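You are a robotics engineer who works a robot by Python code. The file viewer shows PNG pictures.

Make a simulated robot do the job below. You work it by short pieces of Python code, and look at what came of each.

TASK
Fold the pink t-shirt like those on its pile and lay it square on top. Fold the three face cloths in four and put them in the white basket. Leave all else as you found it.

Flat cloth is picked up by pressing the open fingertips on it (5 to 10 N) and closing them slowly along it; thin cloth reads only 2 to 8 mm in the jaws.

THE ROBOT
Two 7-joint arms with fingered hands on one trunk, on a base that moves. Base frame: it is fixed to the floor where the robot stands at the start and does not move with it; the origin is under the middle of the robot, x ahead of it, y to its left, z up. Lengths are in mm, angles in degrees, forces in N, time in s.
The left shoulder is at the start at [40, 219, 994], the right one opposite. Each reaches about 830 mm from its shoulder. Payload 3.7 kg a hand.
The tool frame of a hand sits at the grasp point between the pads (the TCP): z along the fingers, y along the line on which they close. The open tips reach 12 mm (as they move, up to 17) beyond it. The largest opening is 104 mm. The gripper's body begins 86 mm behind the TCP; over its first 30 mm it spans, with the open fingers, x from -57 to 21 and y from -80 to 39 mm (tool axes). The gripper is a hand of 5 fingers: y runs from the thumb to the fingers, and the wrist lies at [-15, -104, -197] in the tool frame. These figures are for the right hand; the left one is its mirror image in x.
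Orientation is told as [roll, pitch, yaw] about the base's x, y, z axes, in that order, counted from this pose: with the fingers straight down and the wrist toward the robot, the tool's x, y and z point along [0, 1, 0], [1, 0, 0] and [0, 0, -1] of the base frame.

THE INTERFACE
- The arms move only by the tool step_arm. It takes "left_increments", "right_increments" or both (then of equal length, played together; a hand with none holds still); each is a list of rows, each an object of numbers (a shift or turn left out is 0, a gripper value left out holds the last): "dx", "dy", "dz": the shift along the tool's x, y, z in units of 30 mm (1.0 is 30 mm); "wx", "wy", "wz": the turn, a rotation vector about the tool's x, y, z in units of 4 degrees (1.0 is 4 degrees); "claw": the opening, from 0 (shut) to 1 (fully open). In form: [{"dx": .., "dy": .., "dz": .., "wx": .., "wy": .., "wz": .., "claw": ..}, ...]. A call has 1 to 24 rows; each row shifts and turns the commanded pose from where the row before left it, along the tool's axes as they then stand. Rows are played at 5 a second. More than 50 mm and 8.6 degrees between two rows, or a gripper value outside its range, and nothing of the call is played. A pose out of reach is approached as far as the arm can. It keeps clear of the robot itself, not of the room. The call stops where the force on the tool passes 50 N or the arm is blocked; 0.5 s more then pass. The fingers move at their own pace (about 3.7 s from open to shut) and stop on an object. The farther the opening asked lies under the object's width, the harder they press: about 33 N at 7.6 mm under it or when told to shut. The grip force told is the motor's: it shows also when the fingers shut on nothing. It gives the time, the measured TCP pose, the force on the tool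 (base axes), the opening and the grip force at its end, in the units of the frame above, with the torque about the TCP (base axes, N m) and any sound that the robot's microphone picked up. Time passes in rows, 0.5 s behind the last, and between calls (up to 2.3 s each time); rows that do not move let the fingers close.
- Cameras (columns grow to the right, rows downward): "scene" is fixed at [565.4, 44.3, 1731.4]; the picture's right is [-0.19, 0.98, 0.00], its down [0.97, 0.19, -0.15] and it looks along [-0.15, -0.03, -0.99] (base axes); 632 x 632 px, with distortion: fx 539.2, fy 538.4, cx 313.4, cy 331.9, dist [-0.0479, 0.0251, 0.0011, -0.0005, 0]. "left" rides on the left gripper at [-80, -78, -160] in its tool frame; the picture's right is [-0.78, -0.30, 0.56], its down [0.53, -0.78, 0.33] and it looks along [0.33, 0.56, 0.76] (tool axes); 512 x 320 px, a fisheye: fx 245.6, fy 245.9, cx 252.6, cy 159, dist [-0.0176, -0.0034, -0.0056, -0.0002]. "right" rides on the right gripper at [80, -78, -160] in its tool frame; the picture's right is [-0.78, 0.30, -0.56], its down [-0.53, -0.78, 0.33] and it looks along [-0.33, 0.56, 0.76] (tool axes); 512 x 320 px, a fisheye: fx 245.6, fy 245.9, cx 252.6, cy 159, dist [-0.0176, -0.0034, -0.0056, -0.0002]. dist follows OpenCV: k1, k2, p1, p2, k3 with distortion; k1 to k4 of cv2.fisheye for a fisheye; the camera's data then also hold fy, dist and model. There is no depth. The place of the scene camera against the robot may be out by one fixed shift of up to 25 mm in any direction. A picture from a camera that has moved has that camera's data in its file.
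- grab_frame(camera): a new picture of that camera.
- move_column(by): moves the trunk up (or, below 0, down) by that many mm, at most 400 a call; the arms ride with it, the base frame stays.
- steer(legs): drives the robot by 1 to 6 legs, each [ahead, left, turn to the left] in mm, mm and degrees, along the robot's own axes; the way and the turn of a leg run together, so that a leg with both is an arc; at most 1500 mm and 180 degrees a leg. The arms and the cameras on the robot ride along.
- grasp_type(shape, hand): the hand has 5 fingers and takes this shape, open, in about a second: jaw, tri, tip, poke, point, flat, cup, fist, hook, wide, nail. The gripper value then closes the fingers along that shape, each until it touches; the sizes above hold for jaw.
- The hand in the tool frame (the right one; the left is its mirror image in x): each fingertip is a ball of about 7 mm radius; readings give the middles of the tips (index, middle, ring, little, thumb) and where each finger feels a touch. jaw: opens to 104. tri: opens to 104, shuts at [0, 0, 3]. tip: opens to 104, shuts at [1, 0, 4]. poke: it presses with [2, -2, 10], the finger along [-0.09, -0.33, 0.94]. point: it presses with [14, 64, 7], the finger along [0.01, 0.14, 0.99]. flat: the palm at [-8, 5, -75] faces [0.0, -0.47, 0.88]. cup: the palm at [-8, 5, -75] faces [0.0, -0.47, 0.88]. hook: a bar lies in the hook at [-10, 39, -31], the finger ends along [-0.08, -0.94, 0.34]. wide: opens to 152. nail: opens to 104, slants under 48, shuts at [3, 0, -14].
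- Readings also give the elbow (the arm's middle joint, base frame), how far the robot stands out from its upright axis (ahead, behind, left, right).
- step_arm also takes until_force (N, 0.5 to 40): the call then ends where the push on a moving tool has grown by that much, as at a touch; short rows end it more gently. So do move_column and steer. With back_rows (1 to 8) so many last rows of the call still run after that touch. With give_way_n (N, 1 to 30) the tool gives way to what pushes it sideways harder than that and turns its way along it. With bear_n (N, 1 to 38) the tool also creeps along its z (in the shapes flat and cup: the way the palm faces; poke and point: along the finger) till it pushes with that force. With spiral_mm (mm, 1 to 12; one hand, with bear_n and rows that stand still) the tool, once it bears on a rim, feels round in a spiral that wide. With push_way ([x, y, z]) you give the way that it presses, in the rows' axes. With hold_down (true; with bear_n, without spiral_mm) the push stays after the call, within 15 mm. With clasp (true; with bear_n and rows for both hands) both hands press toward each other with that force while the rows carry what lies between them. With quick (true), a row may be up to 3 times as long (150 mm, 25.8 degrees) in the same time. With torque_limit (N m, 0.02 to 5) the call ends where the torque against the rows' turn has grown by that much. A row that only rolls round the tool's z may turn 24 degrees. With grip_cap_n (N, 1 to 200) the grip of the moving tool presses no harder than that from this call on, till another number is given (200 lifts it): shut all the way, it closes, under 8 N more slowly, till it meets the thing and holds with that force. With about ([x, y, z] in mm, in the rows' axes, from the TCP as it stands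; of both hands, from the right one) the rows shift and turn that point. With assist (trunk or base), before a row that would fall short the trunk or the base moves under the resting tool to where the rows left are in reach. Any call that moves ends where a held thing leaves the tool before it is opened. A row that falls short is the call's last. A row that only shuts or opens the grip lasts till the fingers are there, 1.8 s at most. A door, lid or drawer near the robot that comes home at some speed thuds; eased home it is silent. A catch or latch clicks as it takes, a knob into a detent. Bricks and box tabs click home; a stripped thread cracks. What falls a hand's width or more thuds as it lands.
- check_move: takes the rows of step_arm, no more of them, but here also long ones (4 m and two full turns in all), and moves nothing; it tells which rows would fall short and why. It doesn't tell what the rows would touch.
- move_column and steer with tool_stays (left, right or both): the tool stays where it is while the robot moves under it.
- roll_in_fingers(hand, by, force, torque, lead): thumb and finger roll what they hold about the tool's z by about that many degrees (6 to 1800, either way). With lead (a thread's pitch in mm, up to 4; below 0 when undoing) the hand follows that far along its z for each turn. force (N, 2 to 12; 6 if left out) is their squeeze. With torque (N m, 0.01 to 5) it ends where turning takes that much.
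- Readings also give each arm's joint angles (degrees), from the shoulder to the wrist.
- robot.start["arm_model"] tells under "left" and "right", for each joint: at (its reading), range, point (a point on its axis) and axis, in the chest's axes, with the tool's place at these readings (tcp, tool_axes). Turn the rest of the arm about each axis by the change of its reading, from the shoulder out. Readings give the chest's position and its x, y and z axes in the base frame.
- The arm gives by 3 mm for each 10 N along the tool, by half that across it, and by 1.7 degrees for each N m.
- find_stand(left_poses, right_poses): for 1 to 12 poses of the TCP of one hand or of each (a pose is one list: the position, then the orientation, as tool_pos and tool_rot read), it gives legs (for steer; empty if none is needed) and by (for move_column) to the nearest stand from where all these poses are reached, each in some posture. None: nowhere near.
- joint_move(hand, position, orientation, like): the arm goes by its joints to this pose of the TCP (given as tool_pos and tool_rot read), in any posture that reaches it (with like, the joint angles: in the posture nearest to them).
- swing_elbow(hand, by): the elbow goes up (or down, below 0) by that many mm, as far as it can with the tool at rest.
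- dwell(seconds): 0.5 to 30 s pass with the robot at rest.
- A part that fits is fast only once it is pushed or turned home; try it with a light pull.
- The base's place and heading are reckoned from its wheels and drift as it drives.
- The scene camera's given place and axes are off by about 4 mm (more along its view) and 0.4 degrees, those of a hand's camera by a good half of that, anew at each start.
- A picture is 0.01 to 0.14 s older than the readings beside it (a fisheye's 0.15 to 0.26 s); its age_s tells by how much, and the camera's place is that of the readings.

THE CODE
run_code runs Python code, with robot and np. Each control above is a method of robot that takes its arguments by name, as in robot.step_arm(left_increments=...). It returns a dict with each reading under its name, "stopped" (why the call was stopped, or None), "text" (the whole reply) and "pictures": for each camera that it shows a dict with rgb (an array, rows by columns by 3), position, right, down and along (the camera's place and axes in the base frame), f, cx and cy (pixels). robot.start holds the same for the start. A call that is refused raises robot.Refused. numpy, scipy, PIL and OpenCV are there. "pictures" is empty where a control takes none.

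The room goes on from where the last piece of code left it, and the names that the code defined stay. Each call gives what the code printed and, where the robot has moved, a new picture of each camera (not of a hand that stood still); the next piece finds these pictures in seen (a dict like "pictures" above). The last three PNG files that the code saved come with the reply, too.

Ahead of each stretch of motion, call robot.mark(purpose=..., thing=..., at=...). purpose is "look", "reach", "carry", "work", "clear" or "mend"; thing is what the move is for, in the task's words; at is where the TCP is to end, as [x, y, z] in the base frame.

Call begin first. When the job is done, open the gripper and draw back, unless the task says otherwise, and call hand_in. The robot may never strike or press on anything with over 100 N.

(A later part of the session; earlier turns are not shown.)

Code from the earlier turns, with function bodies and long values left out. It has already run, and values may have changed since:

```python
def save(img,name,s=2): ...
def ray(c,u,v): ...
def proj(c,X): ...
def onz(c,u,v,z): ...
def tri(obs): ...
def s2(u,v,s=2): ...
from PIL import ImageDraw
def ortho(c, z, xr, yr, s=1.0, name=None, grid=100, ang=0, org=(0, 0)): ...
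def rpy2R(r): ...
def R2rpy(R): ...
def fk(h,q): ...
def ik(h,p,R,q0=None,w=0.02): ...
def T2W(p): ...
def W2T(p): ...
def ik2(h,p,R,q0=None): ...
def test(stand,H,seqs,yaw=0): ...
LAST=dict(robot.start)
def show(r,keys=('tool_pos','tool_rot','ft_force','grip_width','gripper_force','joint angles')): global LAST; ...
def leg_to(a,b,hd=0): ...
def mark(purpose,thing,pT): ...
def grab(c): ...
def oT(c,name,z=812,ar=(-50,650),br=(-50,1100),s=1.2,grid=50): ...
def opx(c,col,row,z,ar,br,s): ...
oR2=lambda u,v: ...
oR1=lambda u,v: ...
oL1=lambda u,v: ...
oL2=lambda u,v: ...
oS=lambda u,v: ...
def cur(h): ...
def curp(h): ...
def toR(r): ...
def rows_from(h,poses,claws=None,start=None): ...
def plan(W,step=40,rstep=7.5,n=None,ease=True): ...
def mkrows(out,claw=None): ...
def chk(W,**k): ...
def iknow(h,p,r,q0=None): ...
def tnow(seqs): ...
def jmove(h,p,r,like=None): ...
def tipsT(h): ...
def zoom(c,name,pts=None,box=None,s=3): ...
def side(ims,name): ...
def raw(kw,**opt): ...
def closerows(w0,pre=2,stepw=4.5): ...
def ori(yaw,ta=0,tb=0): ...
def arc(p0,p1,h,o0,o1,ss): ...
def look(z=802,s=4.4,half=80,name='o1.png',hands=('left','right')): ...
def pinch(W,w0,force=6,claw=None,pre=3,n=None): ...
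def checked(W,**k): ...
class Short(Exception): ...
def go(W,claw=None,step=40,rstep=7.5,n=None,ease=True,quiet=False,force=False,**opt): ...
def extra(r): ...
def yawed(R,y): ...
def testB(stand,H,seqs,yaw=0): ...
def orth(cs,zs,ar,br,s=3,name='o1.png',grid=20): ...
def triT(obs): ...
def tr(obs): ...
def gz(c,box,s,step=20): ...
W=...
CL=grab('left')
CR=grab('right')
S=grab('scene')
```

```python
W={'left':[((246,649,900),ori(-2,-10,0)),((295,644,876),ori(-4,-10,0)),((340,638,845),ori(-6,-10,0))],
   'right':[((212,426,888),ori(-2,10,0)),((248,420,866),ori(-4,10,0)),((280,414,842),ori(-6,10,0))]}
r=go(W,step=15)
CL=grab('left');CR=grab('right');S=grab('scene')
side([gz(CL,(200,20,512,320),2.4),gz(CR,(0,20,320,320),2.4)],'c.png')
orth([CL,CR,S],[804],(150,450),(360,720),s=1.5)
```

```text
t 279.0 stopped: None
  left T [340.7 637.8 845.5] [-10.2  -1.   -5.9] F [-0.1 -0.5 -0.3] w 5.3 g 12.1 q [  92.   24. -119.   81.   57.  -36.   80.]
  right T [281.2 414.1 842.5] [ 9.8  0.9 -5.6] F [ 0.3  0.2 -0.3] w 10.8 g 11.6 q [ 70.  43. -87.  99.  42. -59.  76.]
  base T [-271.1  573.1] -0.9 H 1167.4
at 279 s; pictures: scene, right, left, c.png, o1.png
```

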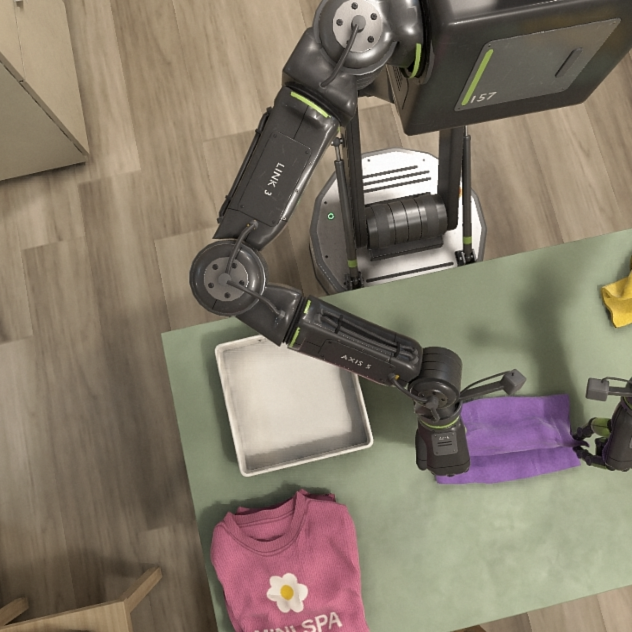

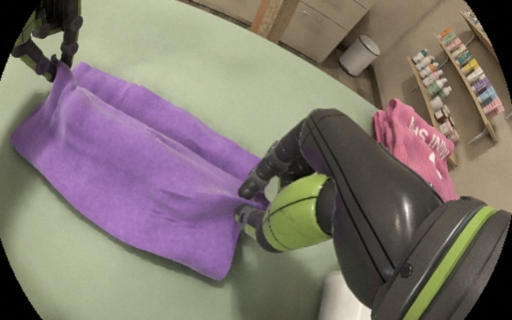

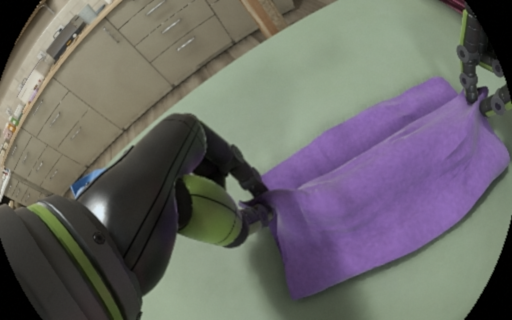

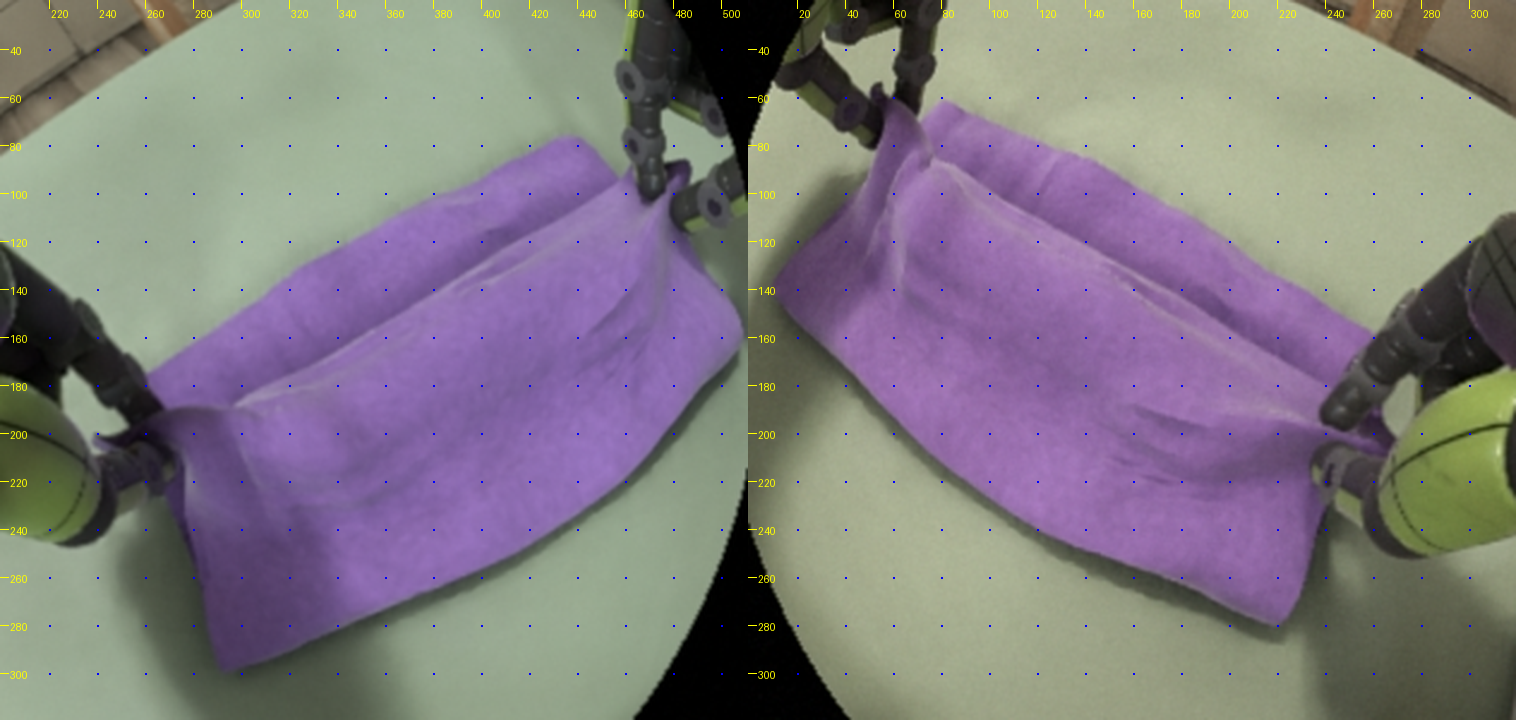

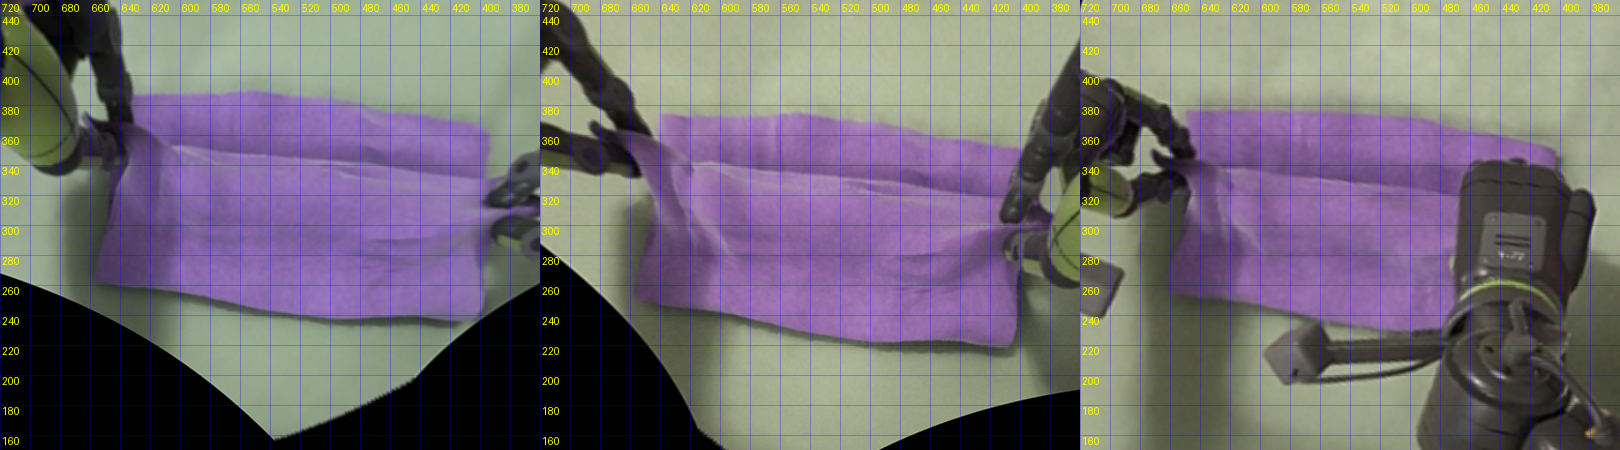

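```python
W={'left':[((362,636,820),ori(-6,-10,0))],
   'right':[((302,411,817),ori(-6,10,0))]}
r=go(W,step=10)
CL=grab('left');CR=grab('right');S=grab('scene')
side([gz(CL,(200,20,512,320),2.4),gz(CR,(0,20,320,320),2.4)],'c.png')
orth([CL,CR,S],[806],(200,420),(360,720),s=1.5)
```

```text
t 280.5 stopped: None
  left T [361.8 636.  820.7] [-9.8 -1.5 -5.9] F [-0.1 -0.8  0.8] w 5.5 g 12.0 q [  88.   21. -119.   72.   59.  -33.   76.]
  right T [302.1 410.1 817.6] [ 9.8  1.  -6. ] F [-0.1  0.5 -0.1] w 10.8 g 12.3 q [ 68.  40. -87.  92.  42. -55.  74.]
  base T [-271.1  573.1] -0.9 H 1167.4
at 281 s; pictures: scene, right, left, c.png, o1.png
```

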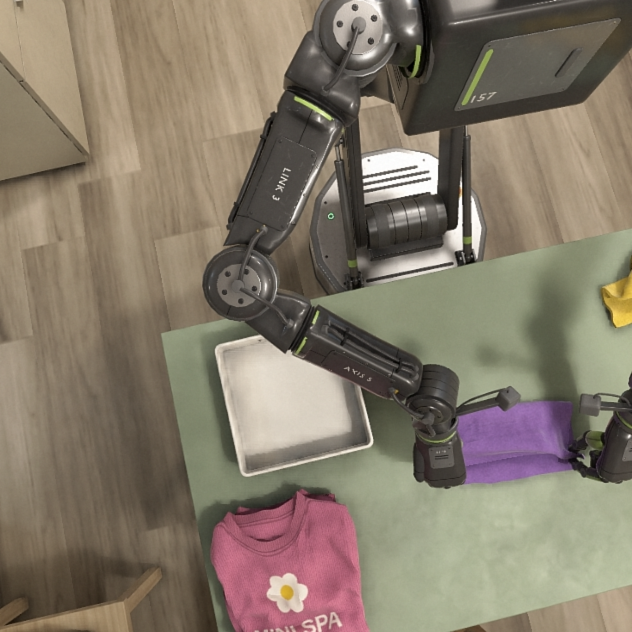

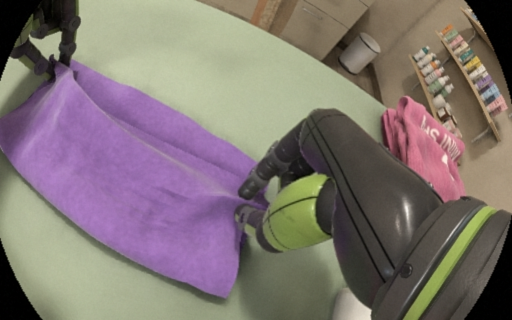

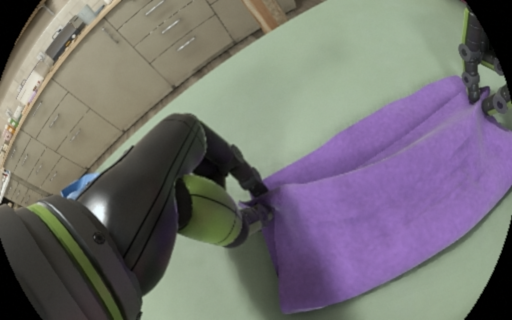

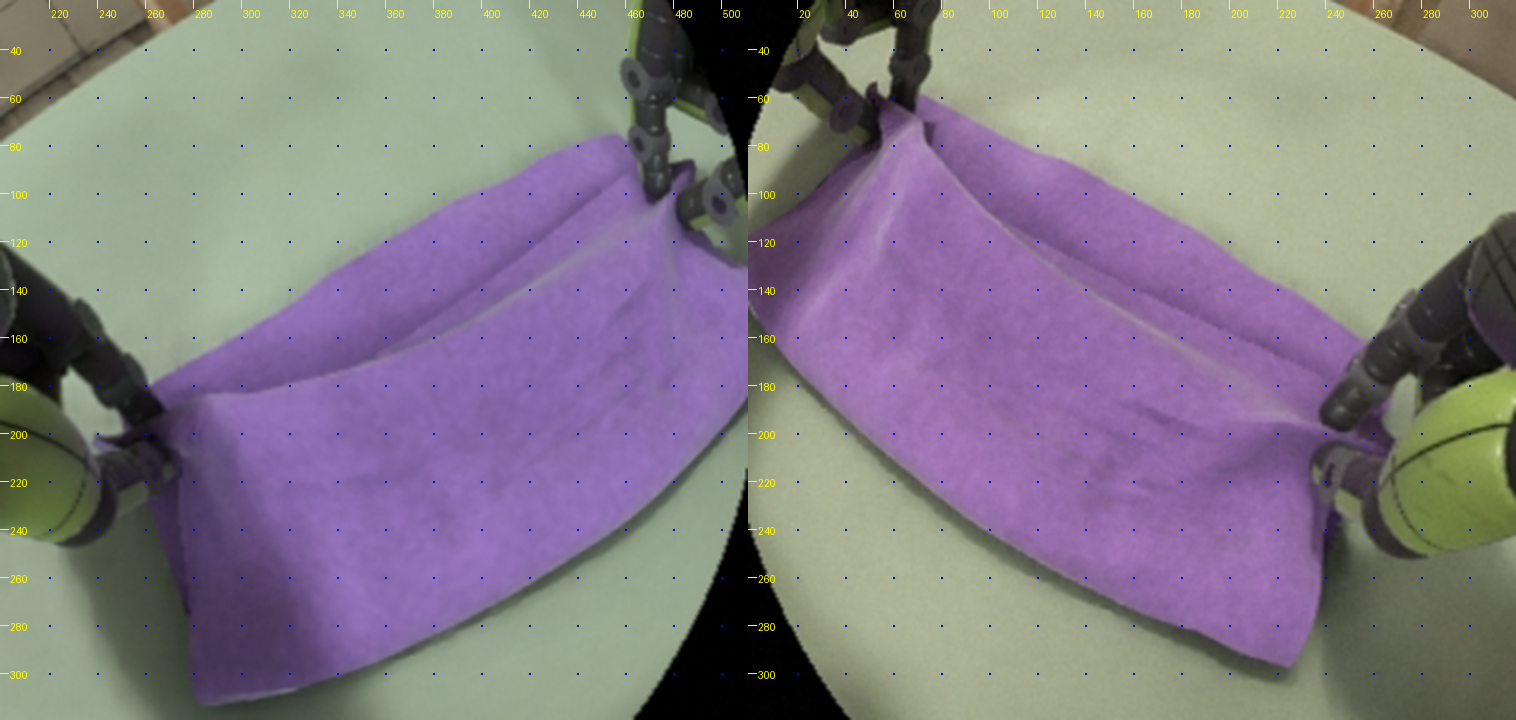

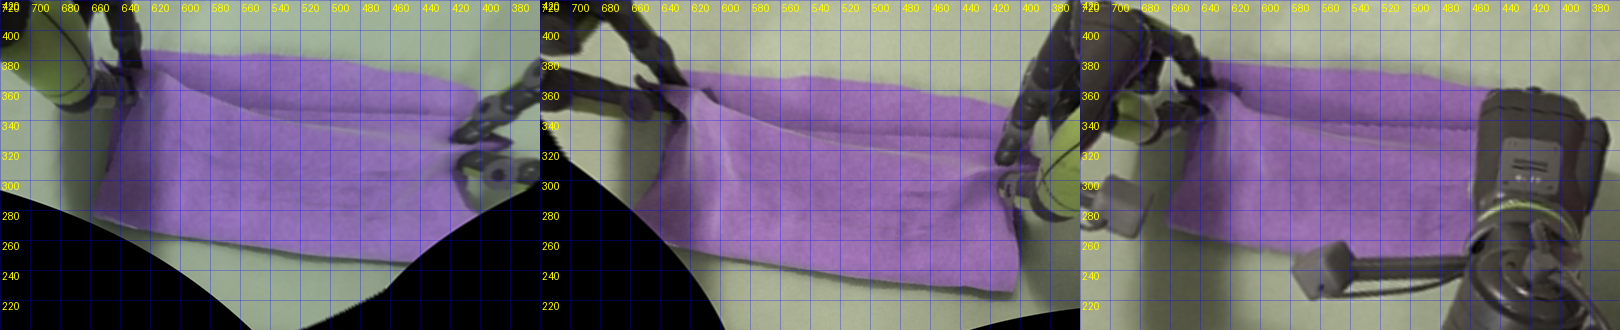

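```python
r=go({'left':[((349,638,818),ori(-6,-10,0))],'right':[((298,411,815),ori(-6,10,0))]},step=8,quiet=True)
CL=grab('left');CR=grab('right')
side([gz(CL,(200,20,512,320),2.4),gz(CR,(0,20,320,320),2.4)],'c.png')
print(LAST['left_ft_force'],LAST['right_ft_force'])
```

```text
[0.9, -0.4, 1.1] [0.3, -0.1, 0.3]
at 282 s; pictures: scene, right, left, c.png
```

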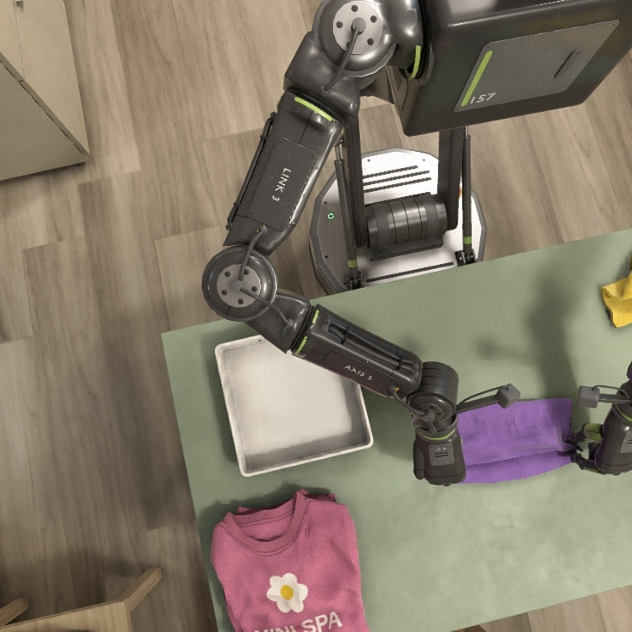

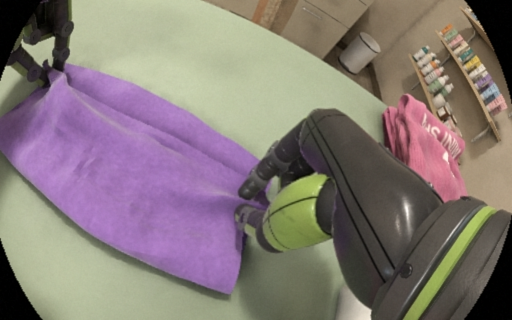

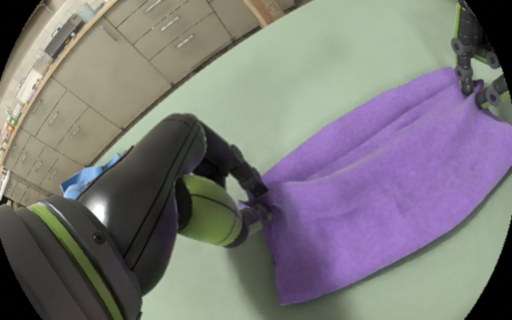

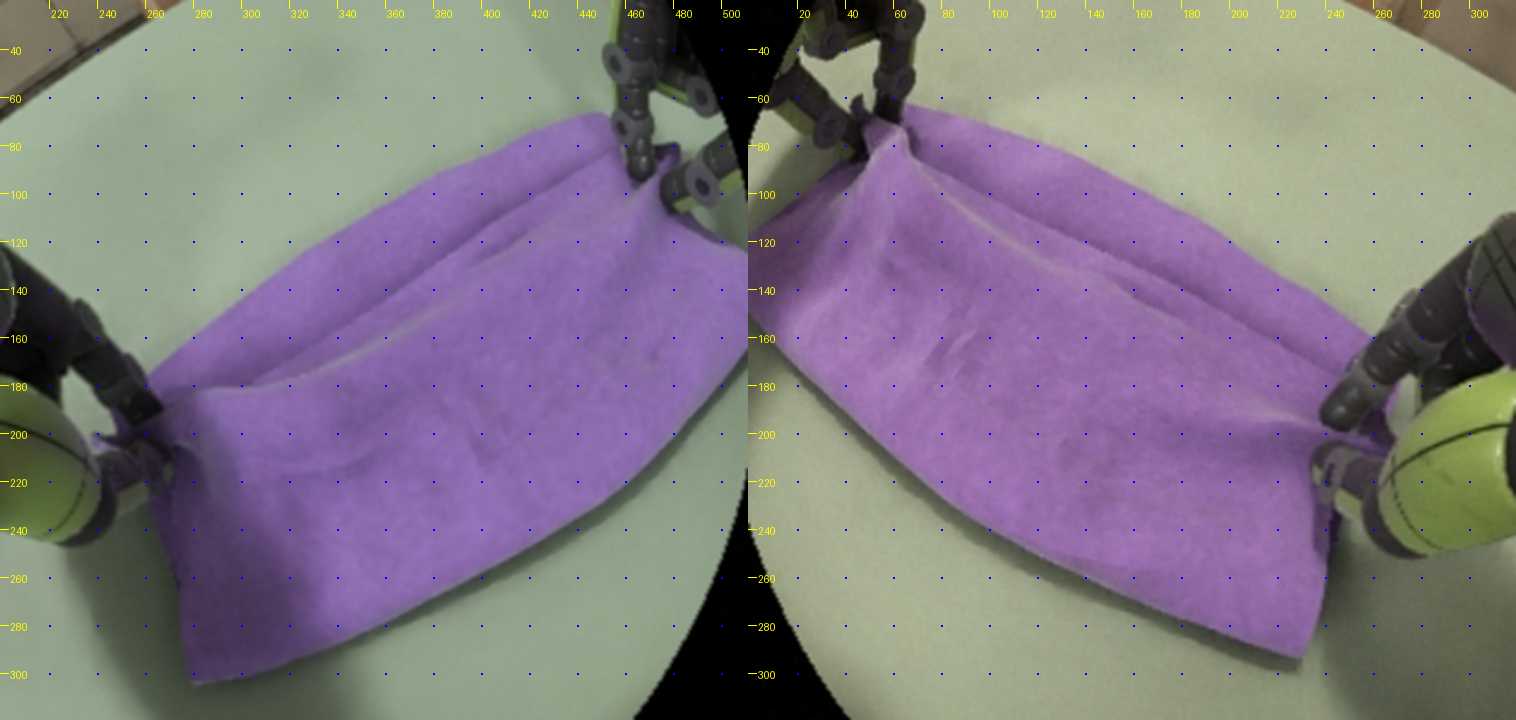

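```python
mark('clear','purple face cloth',(345,680,885))
r=raw({h+'_increments':[{'claw':22/104,'dz':-0.08},{'claw':38/104,'dz':-0.08},{'dz':-0.08},{'dz':-0.15}] for h in ('left','right')})
r=go({'left':[((349,655,850),ori(-6,-10,0)),((335,690,900),ori(-6,-8,0))],'right':[((298,400,848),ori(0,10,0)),((285,385,900),ori(15,8,0))]},step=25)
CL=grab('left');CR=grab('right');S=grab('scene')
side([gz(CL,(200,20,512,320),2.4),gz(CR,(0,20,320,320),2.4)],'c.png')
orth([CL,CR,S],[806],(200,420),(360,720),s=1.5)
```

```text
t 282.8 stopped: None
  left T [348.7 640.1 828.9] [-9.8 -0.9 -5.9] F [ 0.2  0.  -0.3] w 40.6 g 0.1 q [  91.   23. -120.   77.   58.  -34.   79.]
  right T [297.6 408.8 826.2] [ 9.8  0.9 -6.1] F [ 0.3 -0.1 -0.5] w 38.4 g 0.0 q [ 70.  42. -88.  94.  42. -56.  74.]
  base T [-271.2  573.1] -0.9 H 1165.0
t 284.3 stopped: None
  left T [335.4 690.3 899.9] [-8.3 -0.6 -5.9] F [ 0.2 -0.1 -0.3] w 40.7 g 0.1 q [ 102.   32. -122.   88.   66.  -38.   72.]
  right T [285.5 384.8 900.1] [ 8.2 -2.1 14.9] F [ 0.1 -0.2 -0.2] w 38.2 g 0.0 q [ 78.  51. -87.  99.  63. -48.  42.]
  base T [-271.1  573.1] -0.9 H 1164.7
at 284 s; pictures: scene, right, left, c.png, o1.png
```

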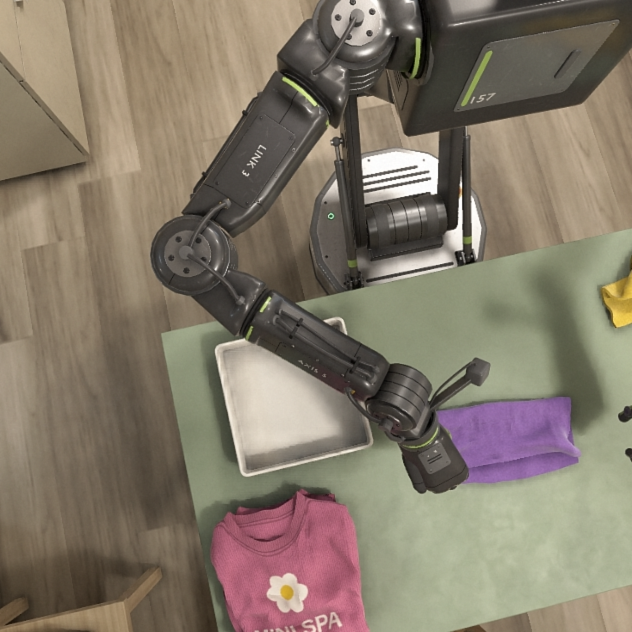

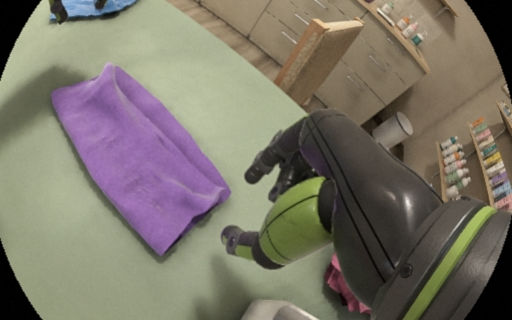

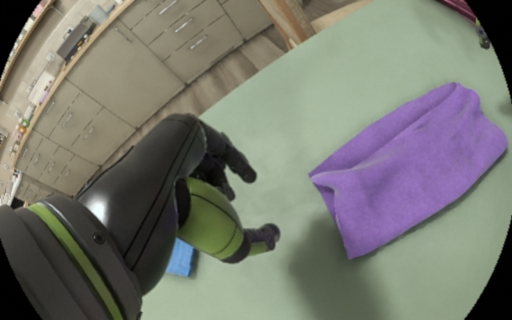

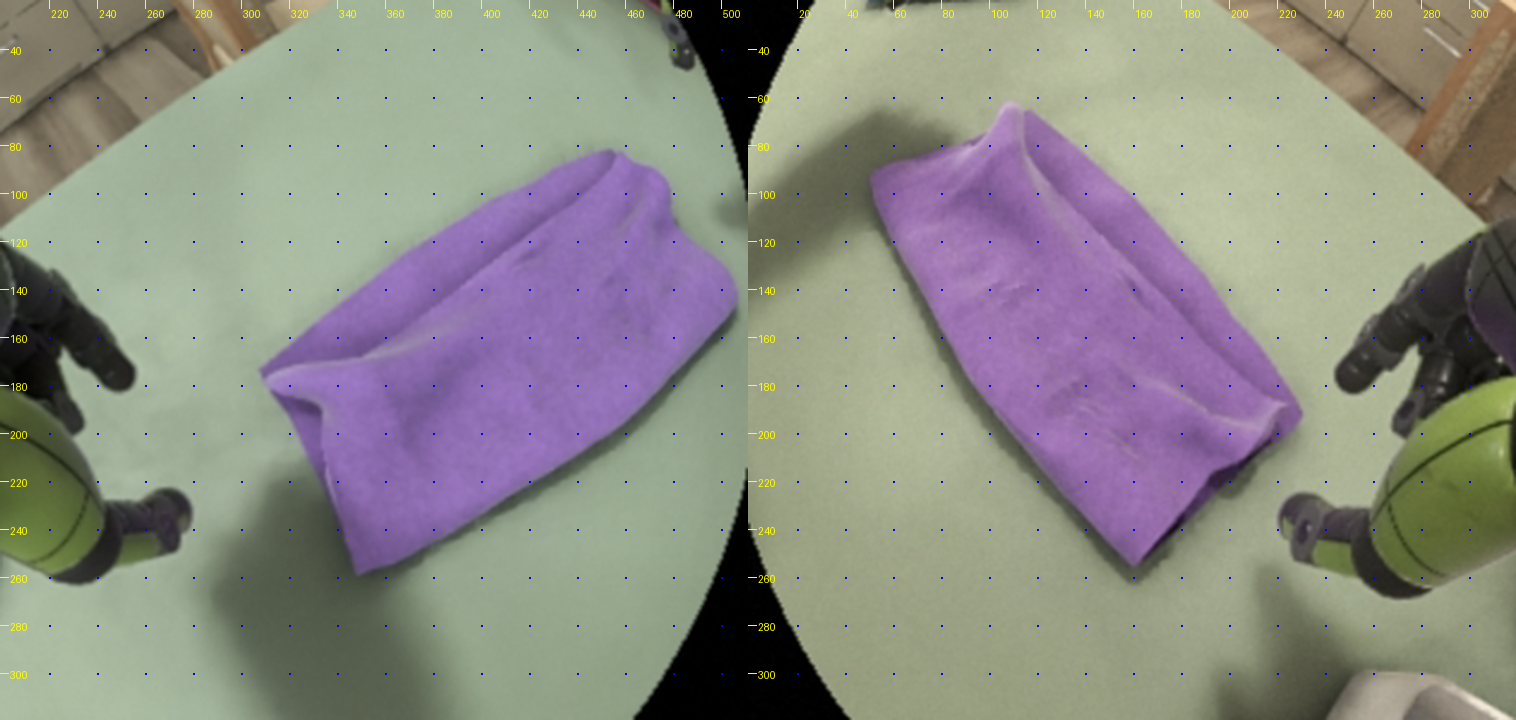

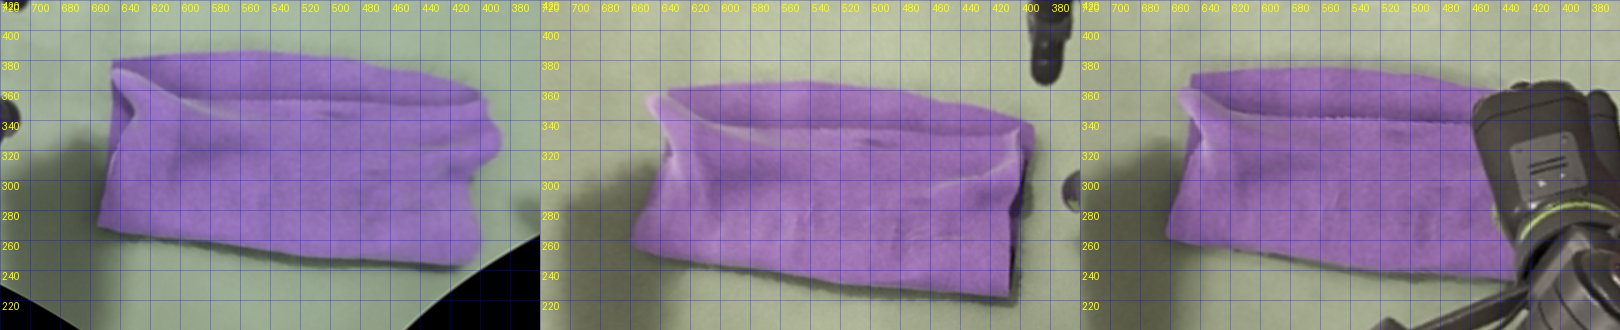

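```python
mark('reach','purple face cloth',(290,523,815))
r=go({'right':[((286,470,895),yawed(ori(0,4,0),55)),((290,522,848),yawed(ori(0,0,0),85))]},step=30,claw=58)
CR=grab('right');CL=grab('left')
look(z=810,s=3.2,half=150,hands=('right',))
```

```text
t 287.7 stopped: None
  left T [335.5 690.8 899.7] [-8.4 -0.6 -5.9] F [ 0.1 -0.1 -0.2] w 40.7 g 0.0 q [ 102.   32. -122.   88.   66.  -38.   72.]
  right T [290.1 522.3 847.2] [-0.3  0.1 85.1] F [-0.2 -0.1  0.1] w 57.5 g 0.0 q [ 73.  22. -82.  62. 105. -60. -56.]
  base T [-271.1  573.2] -0.9 H 1165.2
at 288 s; pictures: scene, right, o1.png
```

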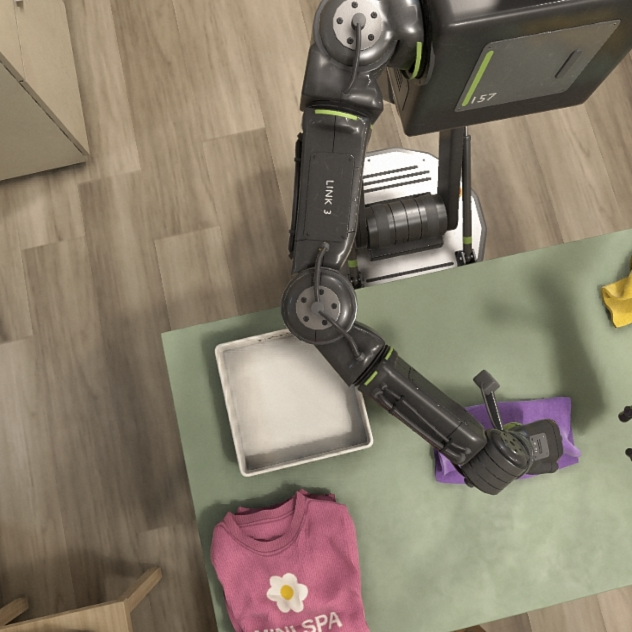

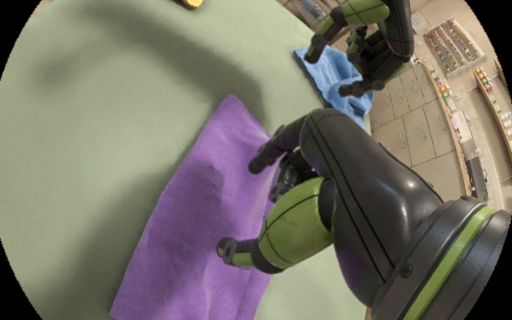

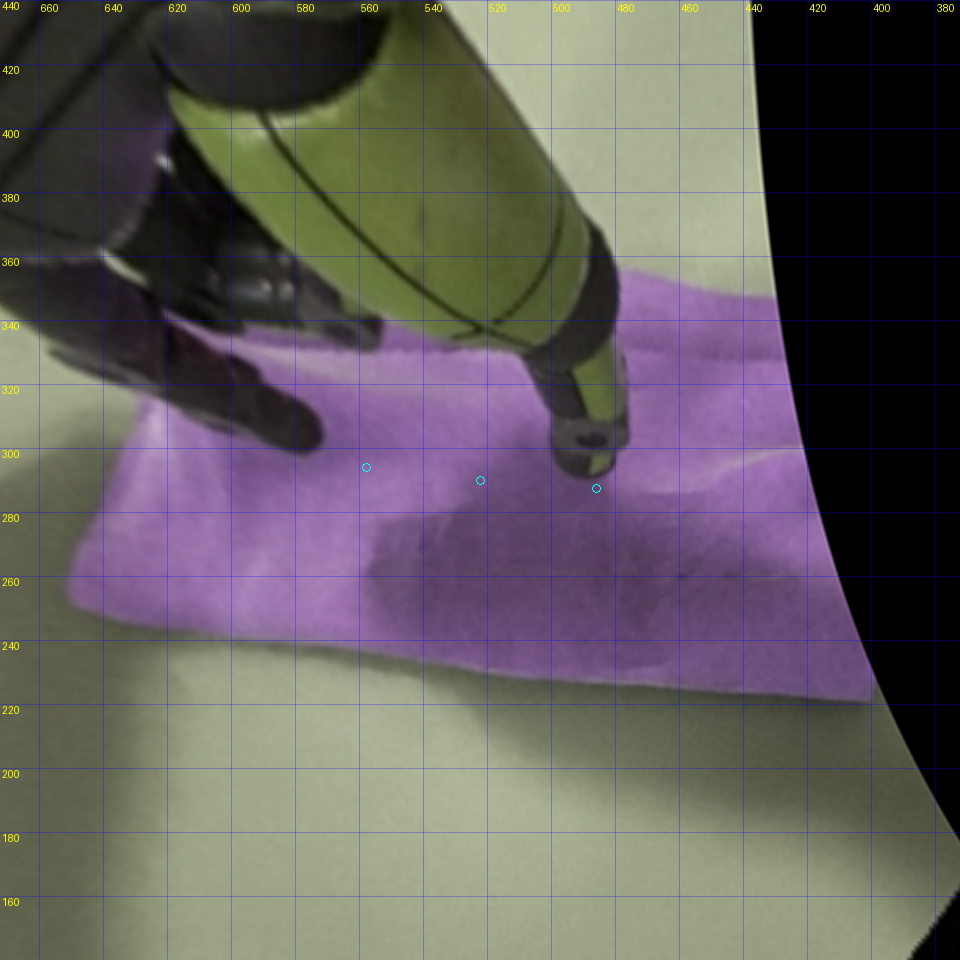

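```python
r=go({'right':[((292,521.5,820),yawed(ori(0,0,0),83))]},step=12,quiet=True)
r=raw({'right_increments':closerows(57,pre=3,stepw=5)},bear_n=8)
CL=grab('left');CR=grab('right');S=grab('scene')
side([gz(CL,(260,20,512,320),2.6),gz(CR,(60,40,320,320),2.6)],'c.png')
```

```text
t 293.6 stopped: None
  left T [335.1 690.5 899.9] [-8.3 -0.6 -5.9] F [ 0.2 -0.1 -0.2] w 40.7 g 0.0 q [ 102.   32. -122.   88.   66.  -38.   72.]
  right T [292.9 521.4 810.5] [ 0.2 -0.1 82.7] F [ 0.3 -1.1  7.9] w 15.5 g 12.0 q [ 69.  20. -81.  58. 104. -57. -57.]
  base T [-271.1  573.1] -0.9 H 1165.4
at 294 s; pictures: scene, right, c.png
```

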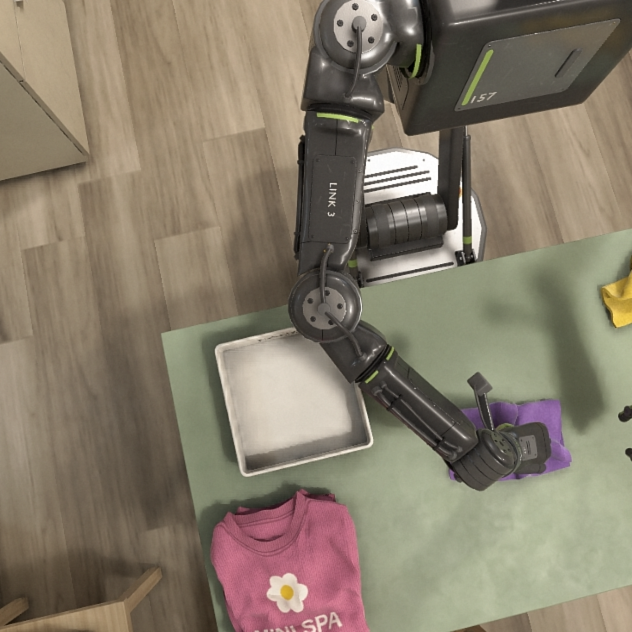

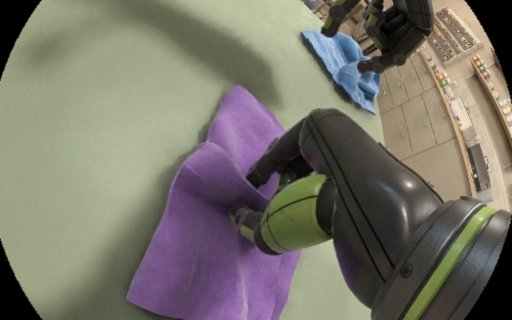

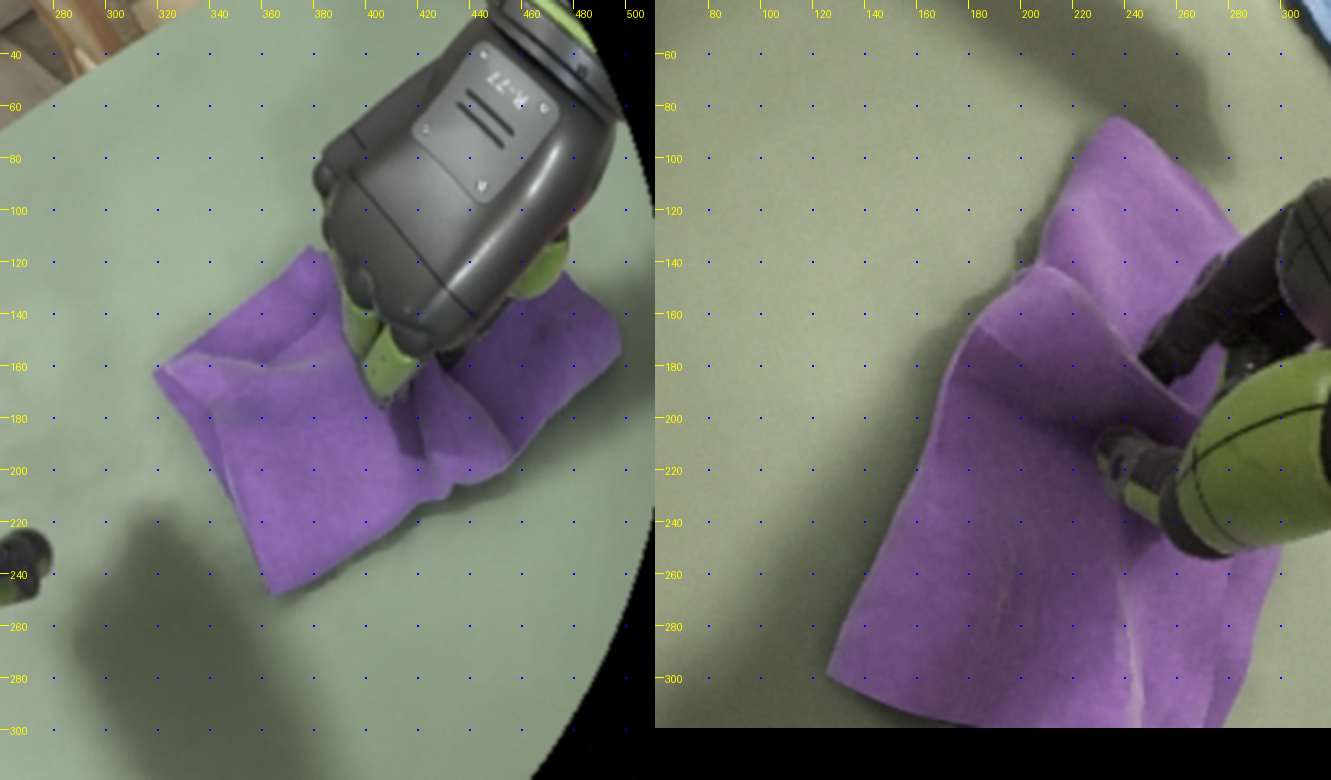

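```python
mark('work','purple face cloth',(290,505,950))
r=go({'right':[((293,521,870),yawed(ori(0,0,0),83)),((288,510,950),yawed(ori(0,0,0),85))]},step=14)
CL=grab('left');CR=grab('right');S=grab('scene')
side([gz(CL,(300,0,512,220),3.2),gz(CR,(140,100,340,320),3.2)],'c.png')
```

```text
t 296.5 stopped: None
  left T [335.4 690.7 899.7] [-8.3 -0.6 -5.9] F [ 0.3 -0.1 -0.1] w 40.7 g 0.0 q [ 102.   32. -122.   88.   66.  -38.   72.]
  right T [287.2 509.7 946.4] [ 0.3  0.1 84.9] F [-0.2 -0.1 -0.2] w 15.3 g 12.0 q [ 81.  26. -78.  69. 106. -69. -48.]
  base T [-271.1  573.1] -0.9 H 1164.8
at 297 s; pictures: scene, right, c.png
```

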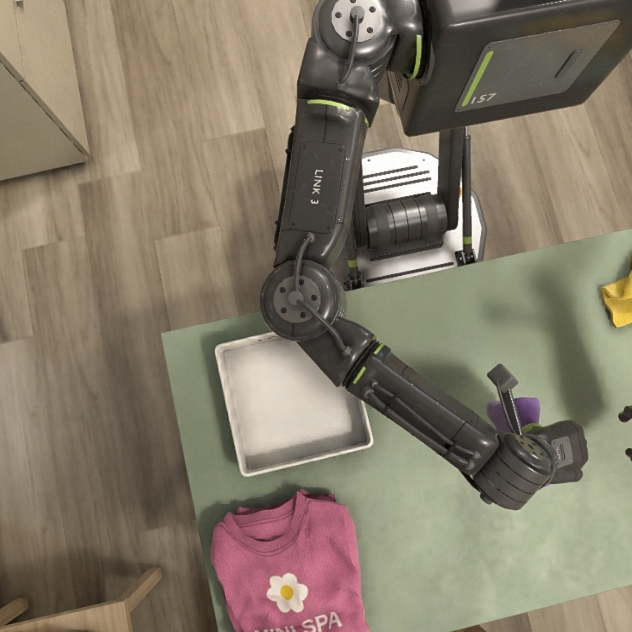

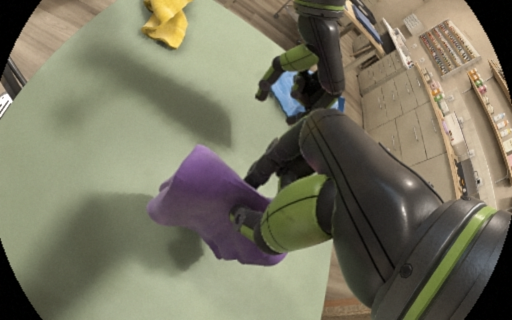

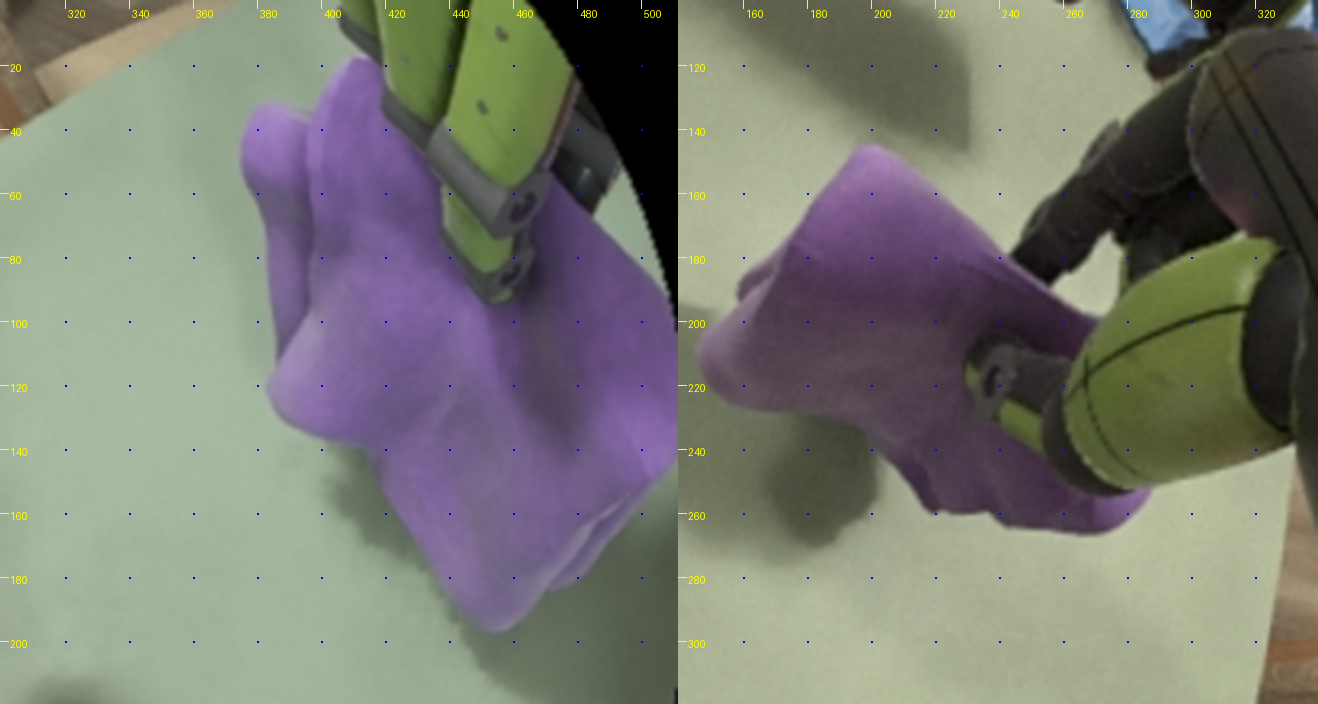

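```python
mark('carry','purple face cloth',(148,222,945))
W={'right':[((262,470,990),yawed(ori(0,0,-4),86)),((170,290,1000),yawed(ori(0,0,-18),90)),((148,215,950),yawed(ori(0,0,-25),90))],
   'left':[((330,740,915),ori(-4,-6,0)),((310,830,935),ori(0,-4,0)),((300,900,940),ori(0,-4,0))]}
r=go(W,step=30)
CL=grab('left');CR=grab('right');S=grab('scene')
orth([CR,S],[866],(20,300),(50,350),s=2.2)
side([gz(CL,(200,0,512,320),2.4),gz(CR,(40,20,360,320),2.4)],'c.png')
```

```text
t 300.9 stopped: None
  left T [299.6 899.3 941. ] [-4.  -0.2 -0. ] F [ 0.4 -0.2 -0.1] w 40.7 g 0.0 q [ 110.   60. -123.   95.   75.  -42.   46.]
  right T [149.2 214.6 948.9] [ -0.1 -24.8  90.2] F [ 0.2 -0.5 -1.1] w 14.2 g 11.8 q [ 58.  70. -61.  73. 142. -88. -94.]
  base T [-271.1  573.1] -0.9 H 1165.5
at 301 s; pictures: scene, right, left, o1.png, c.png
```

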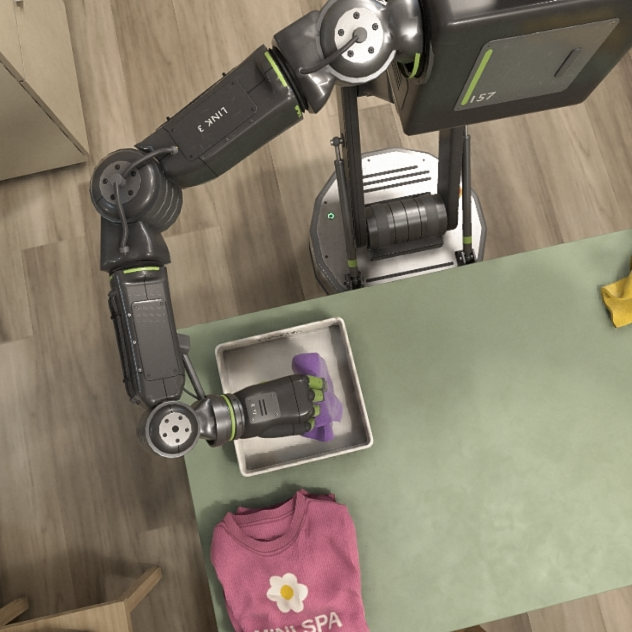

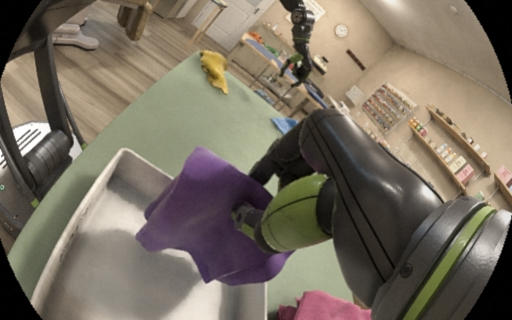

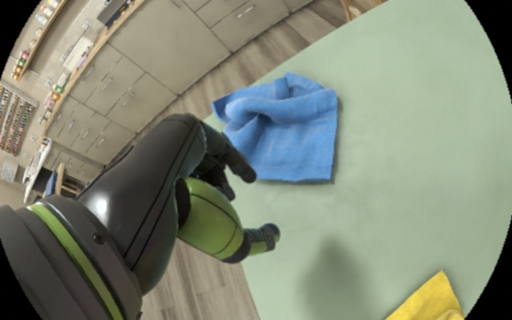

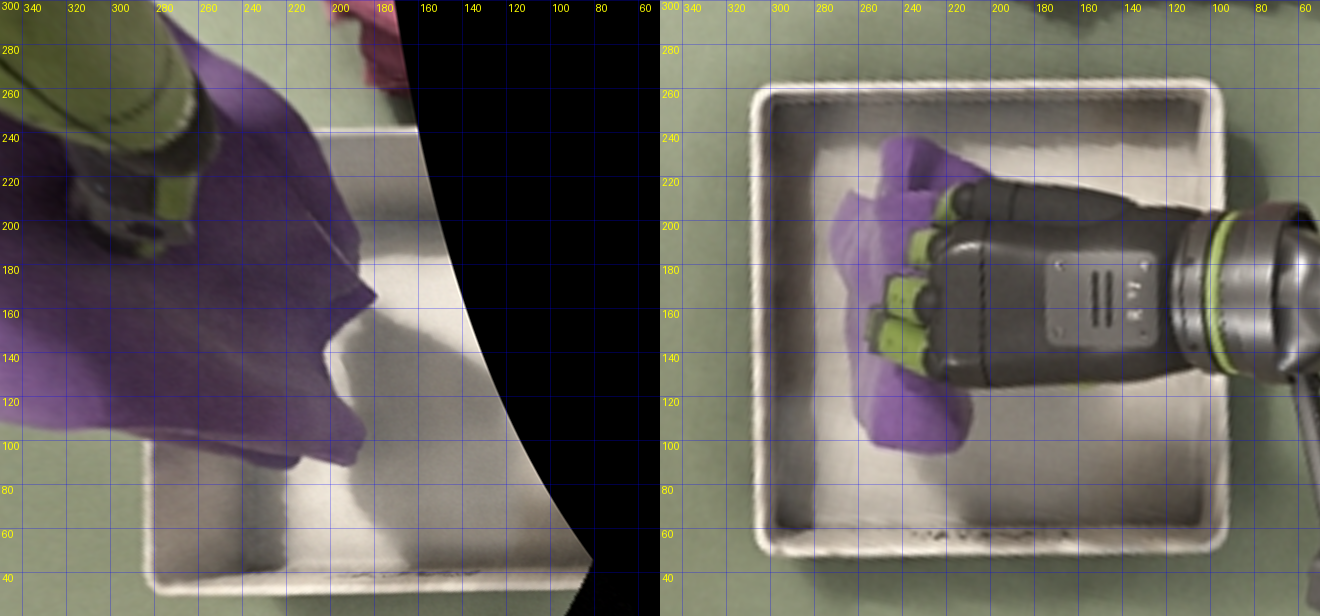

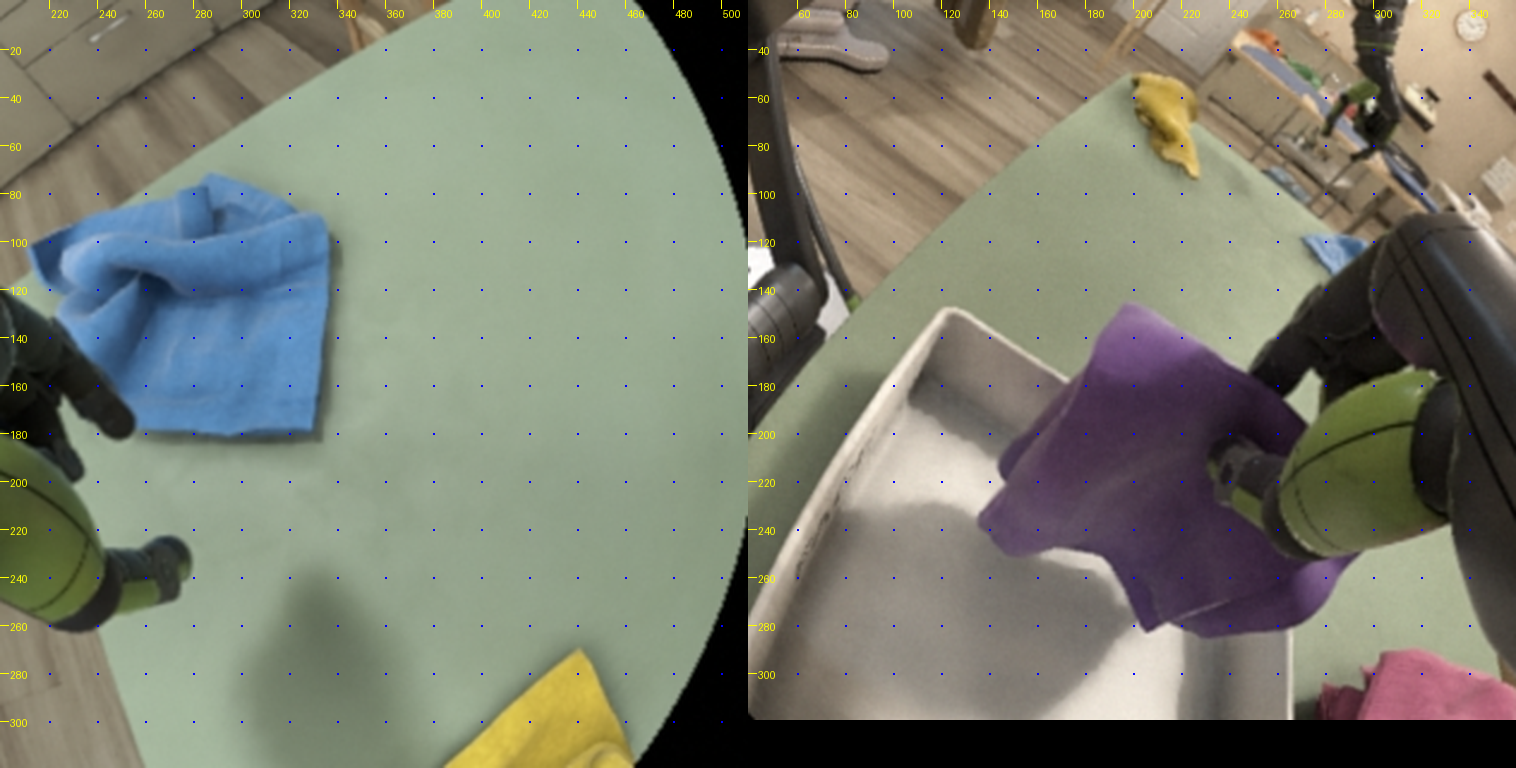

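```python
W={'right':[((140,226,915),yawed(ori(0,0,-32),90)),((140,200,897),yawed(ori(0,0,-32),90)),((140,178,878),yawed(ori(0,0,-30),90))]}
r=go(W,step=12)
CR=grab('right');S=grab('scene')
side([gz(CR,(60,60,340,320),2.8),oT(S,None,z=830,ar=(20,300),br=(50,350),s=2.6)],'c.png')
```

```text
t 303.3 stopped: None
  left T [299.7 899.1 941. ] [-4.  -0.2 -0. ] F [ 0.1 -0.   0. ] w 40.7 g 0.0 q [ 110.   60. -123.   95.   75.  -42.   46.]
  right T [140.1 178.2 877.7] [ -0.3 -30.4  90.1] F [ 0.3 -0.8 -1.1] w 14.0 g 11.4 q [  52.   66.  -65.   56.  148.  -95. -110.]
  base T [-271.1  573.1] -0.9 H 1164.6
at 303 s; pictures: scene, right, c.png
```

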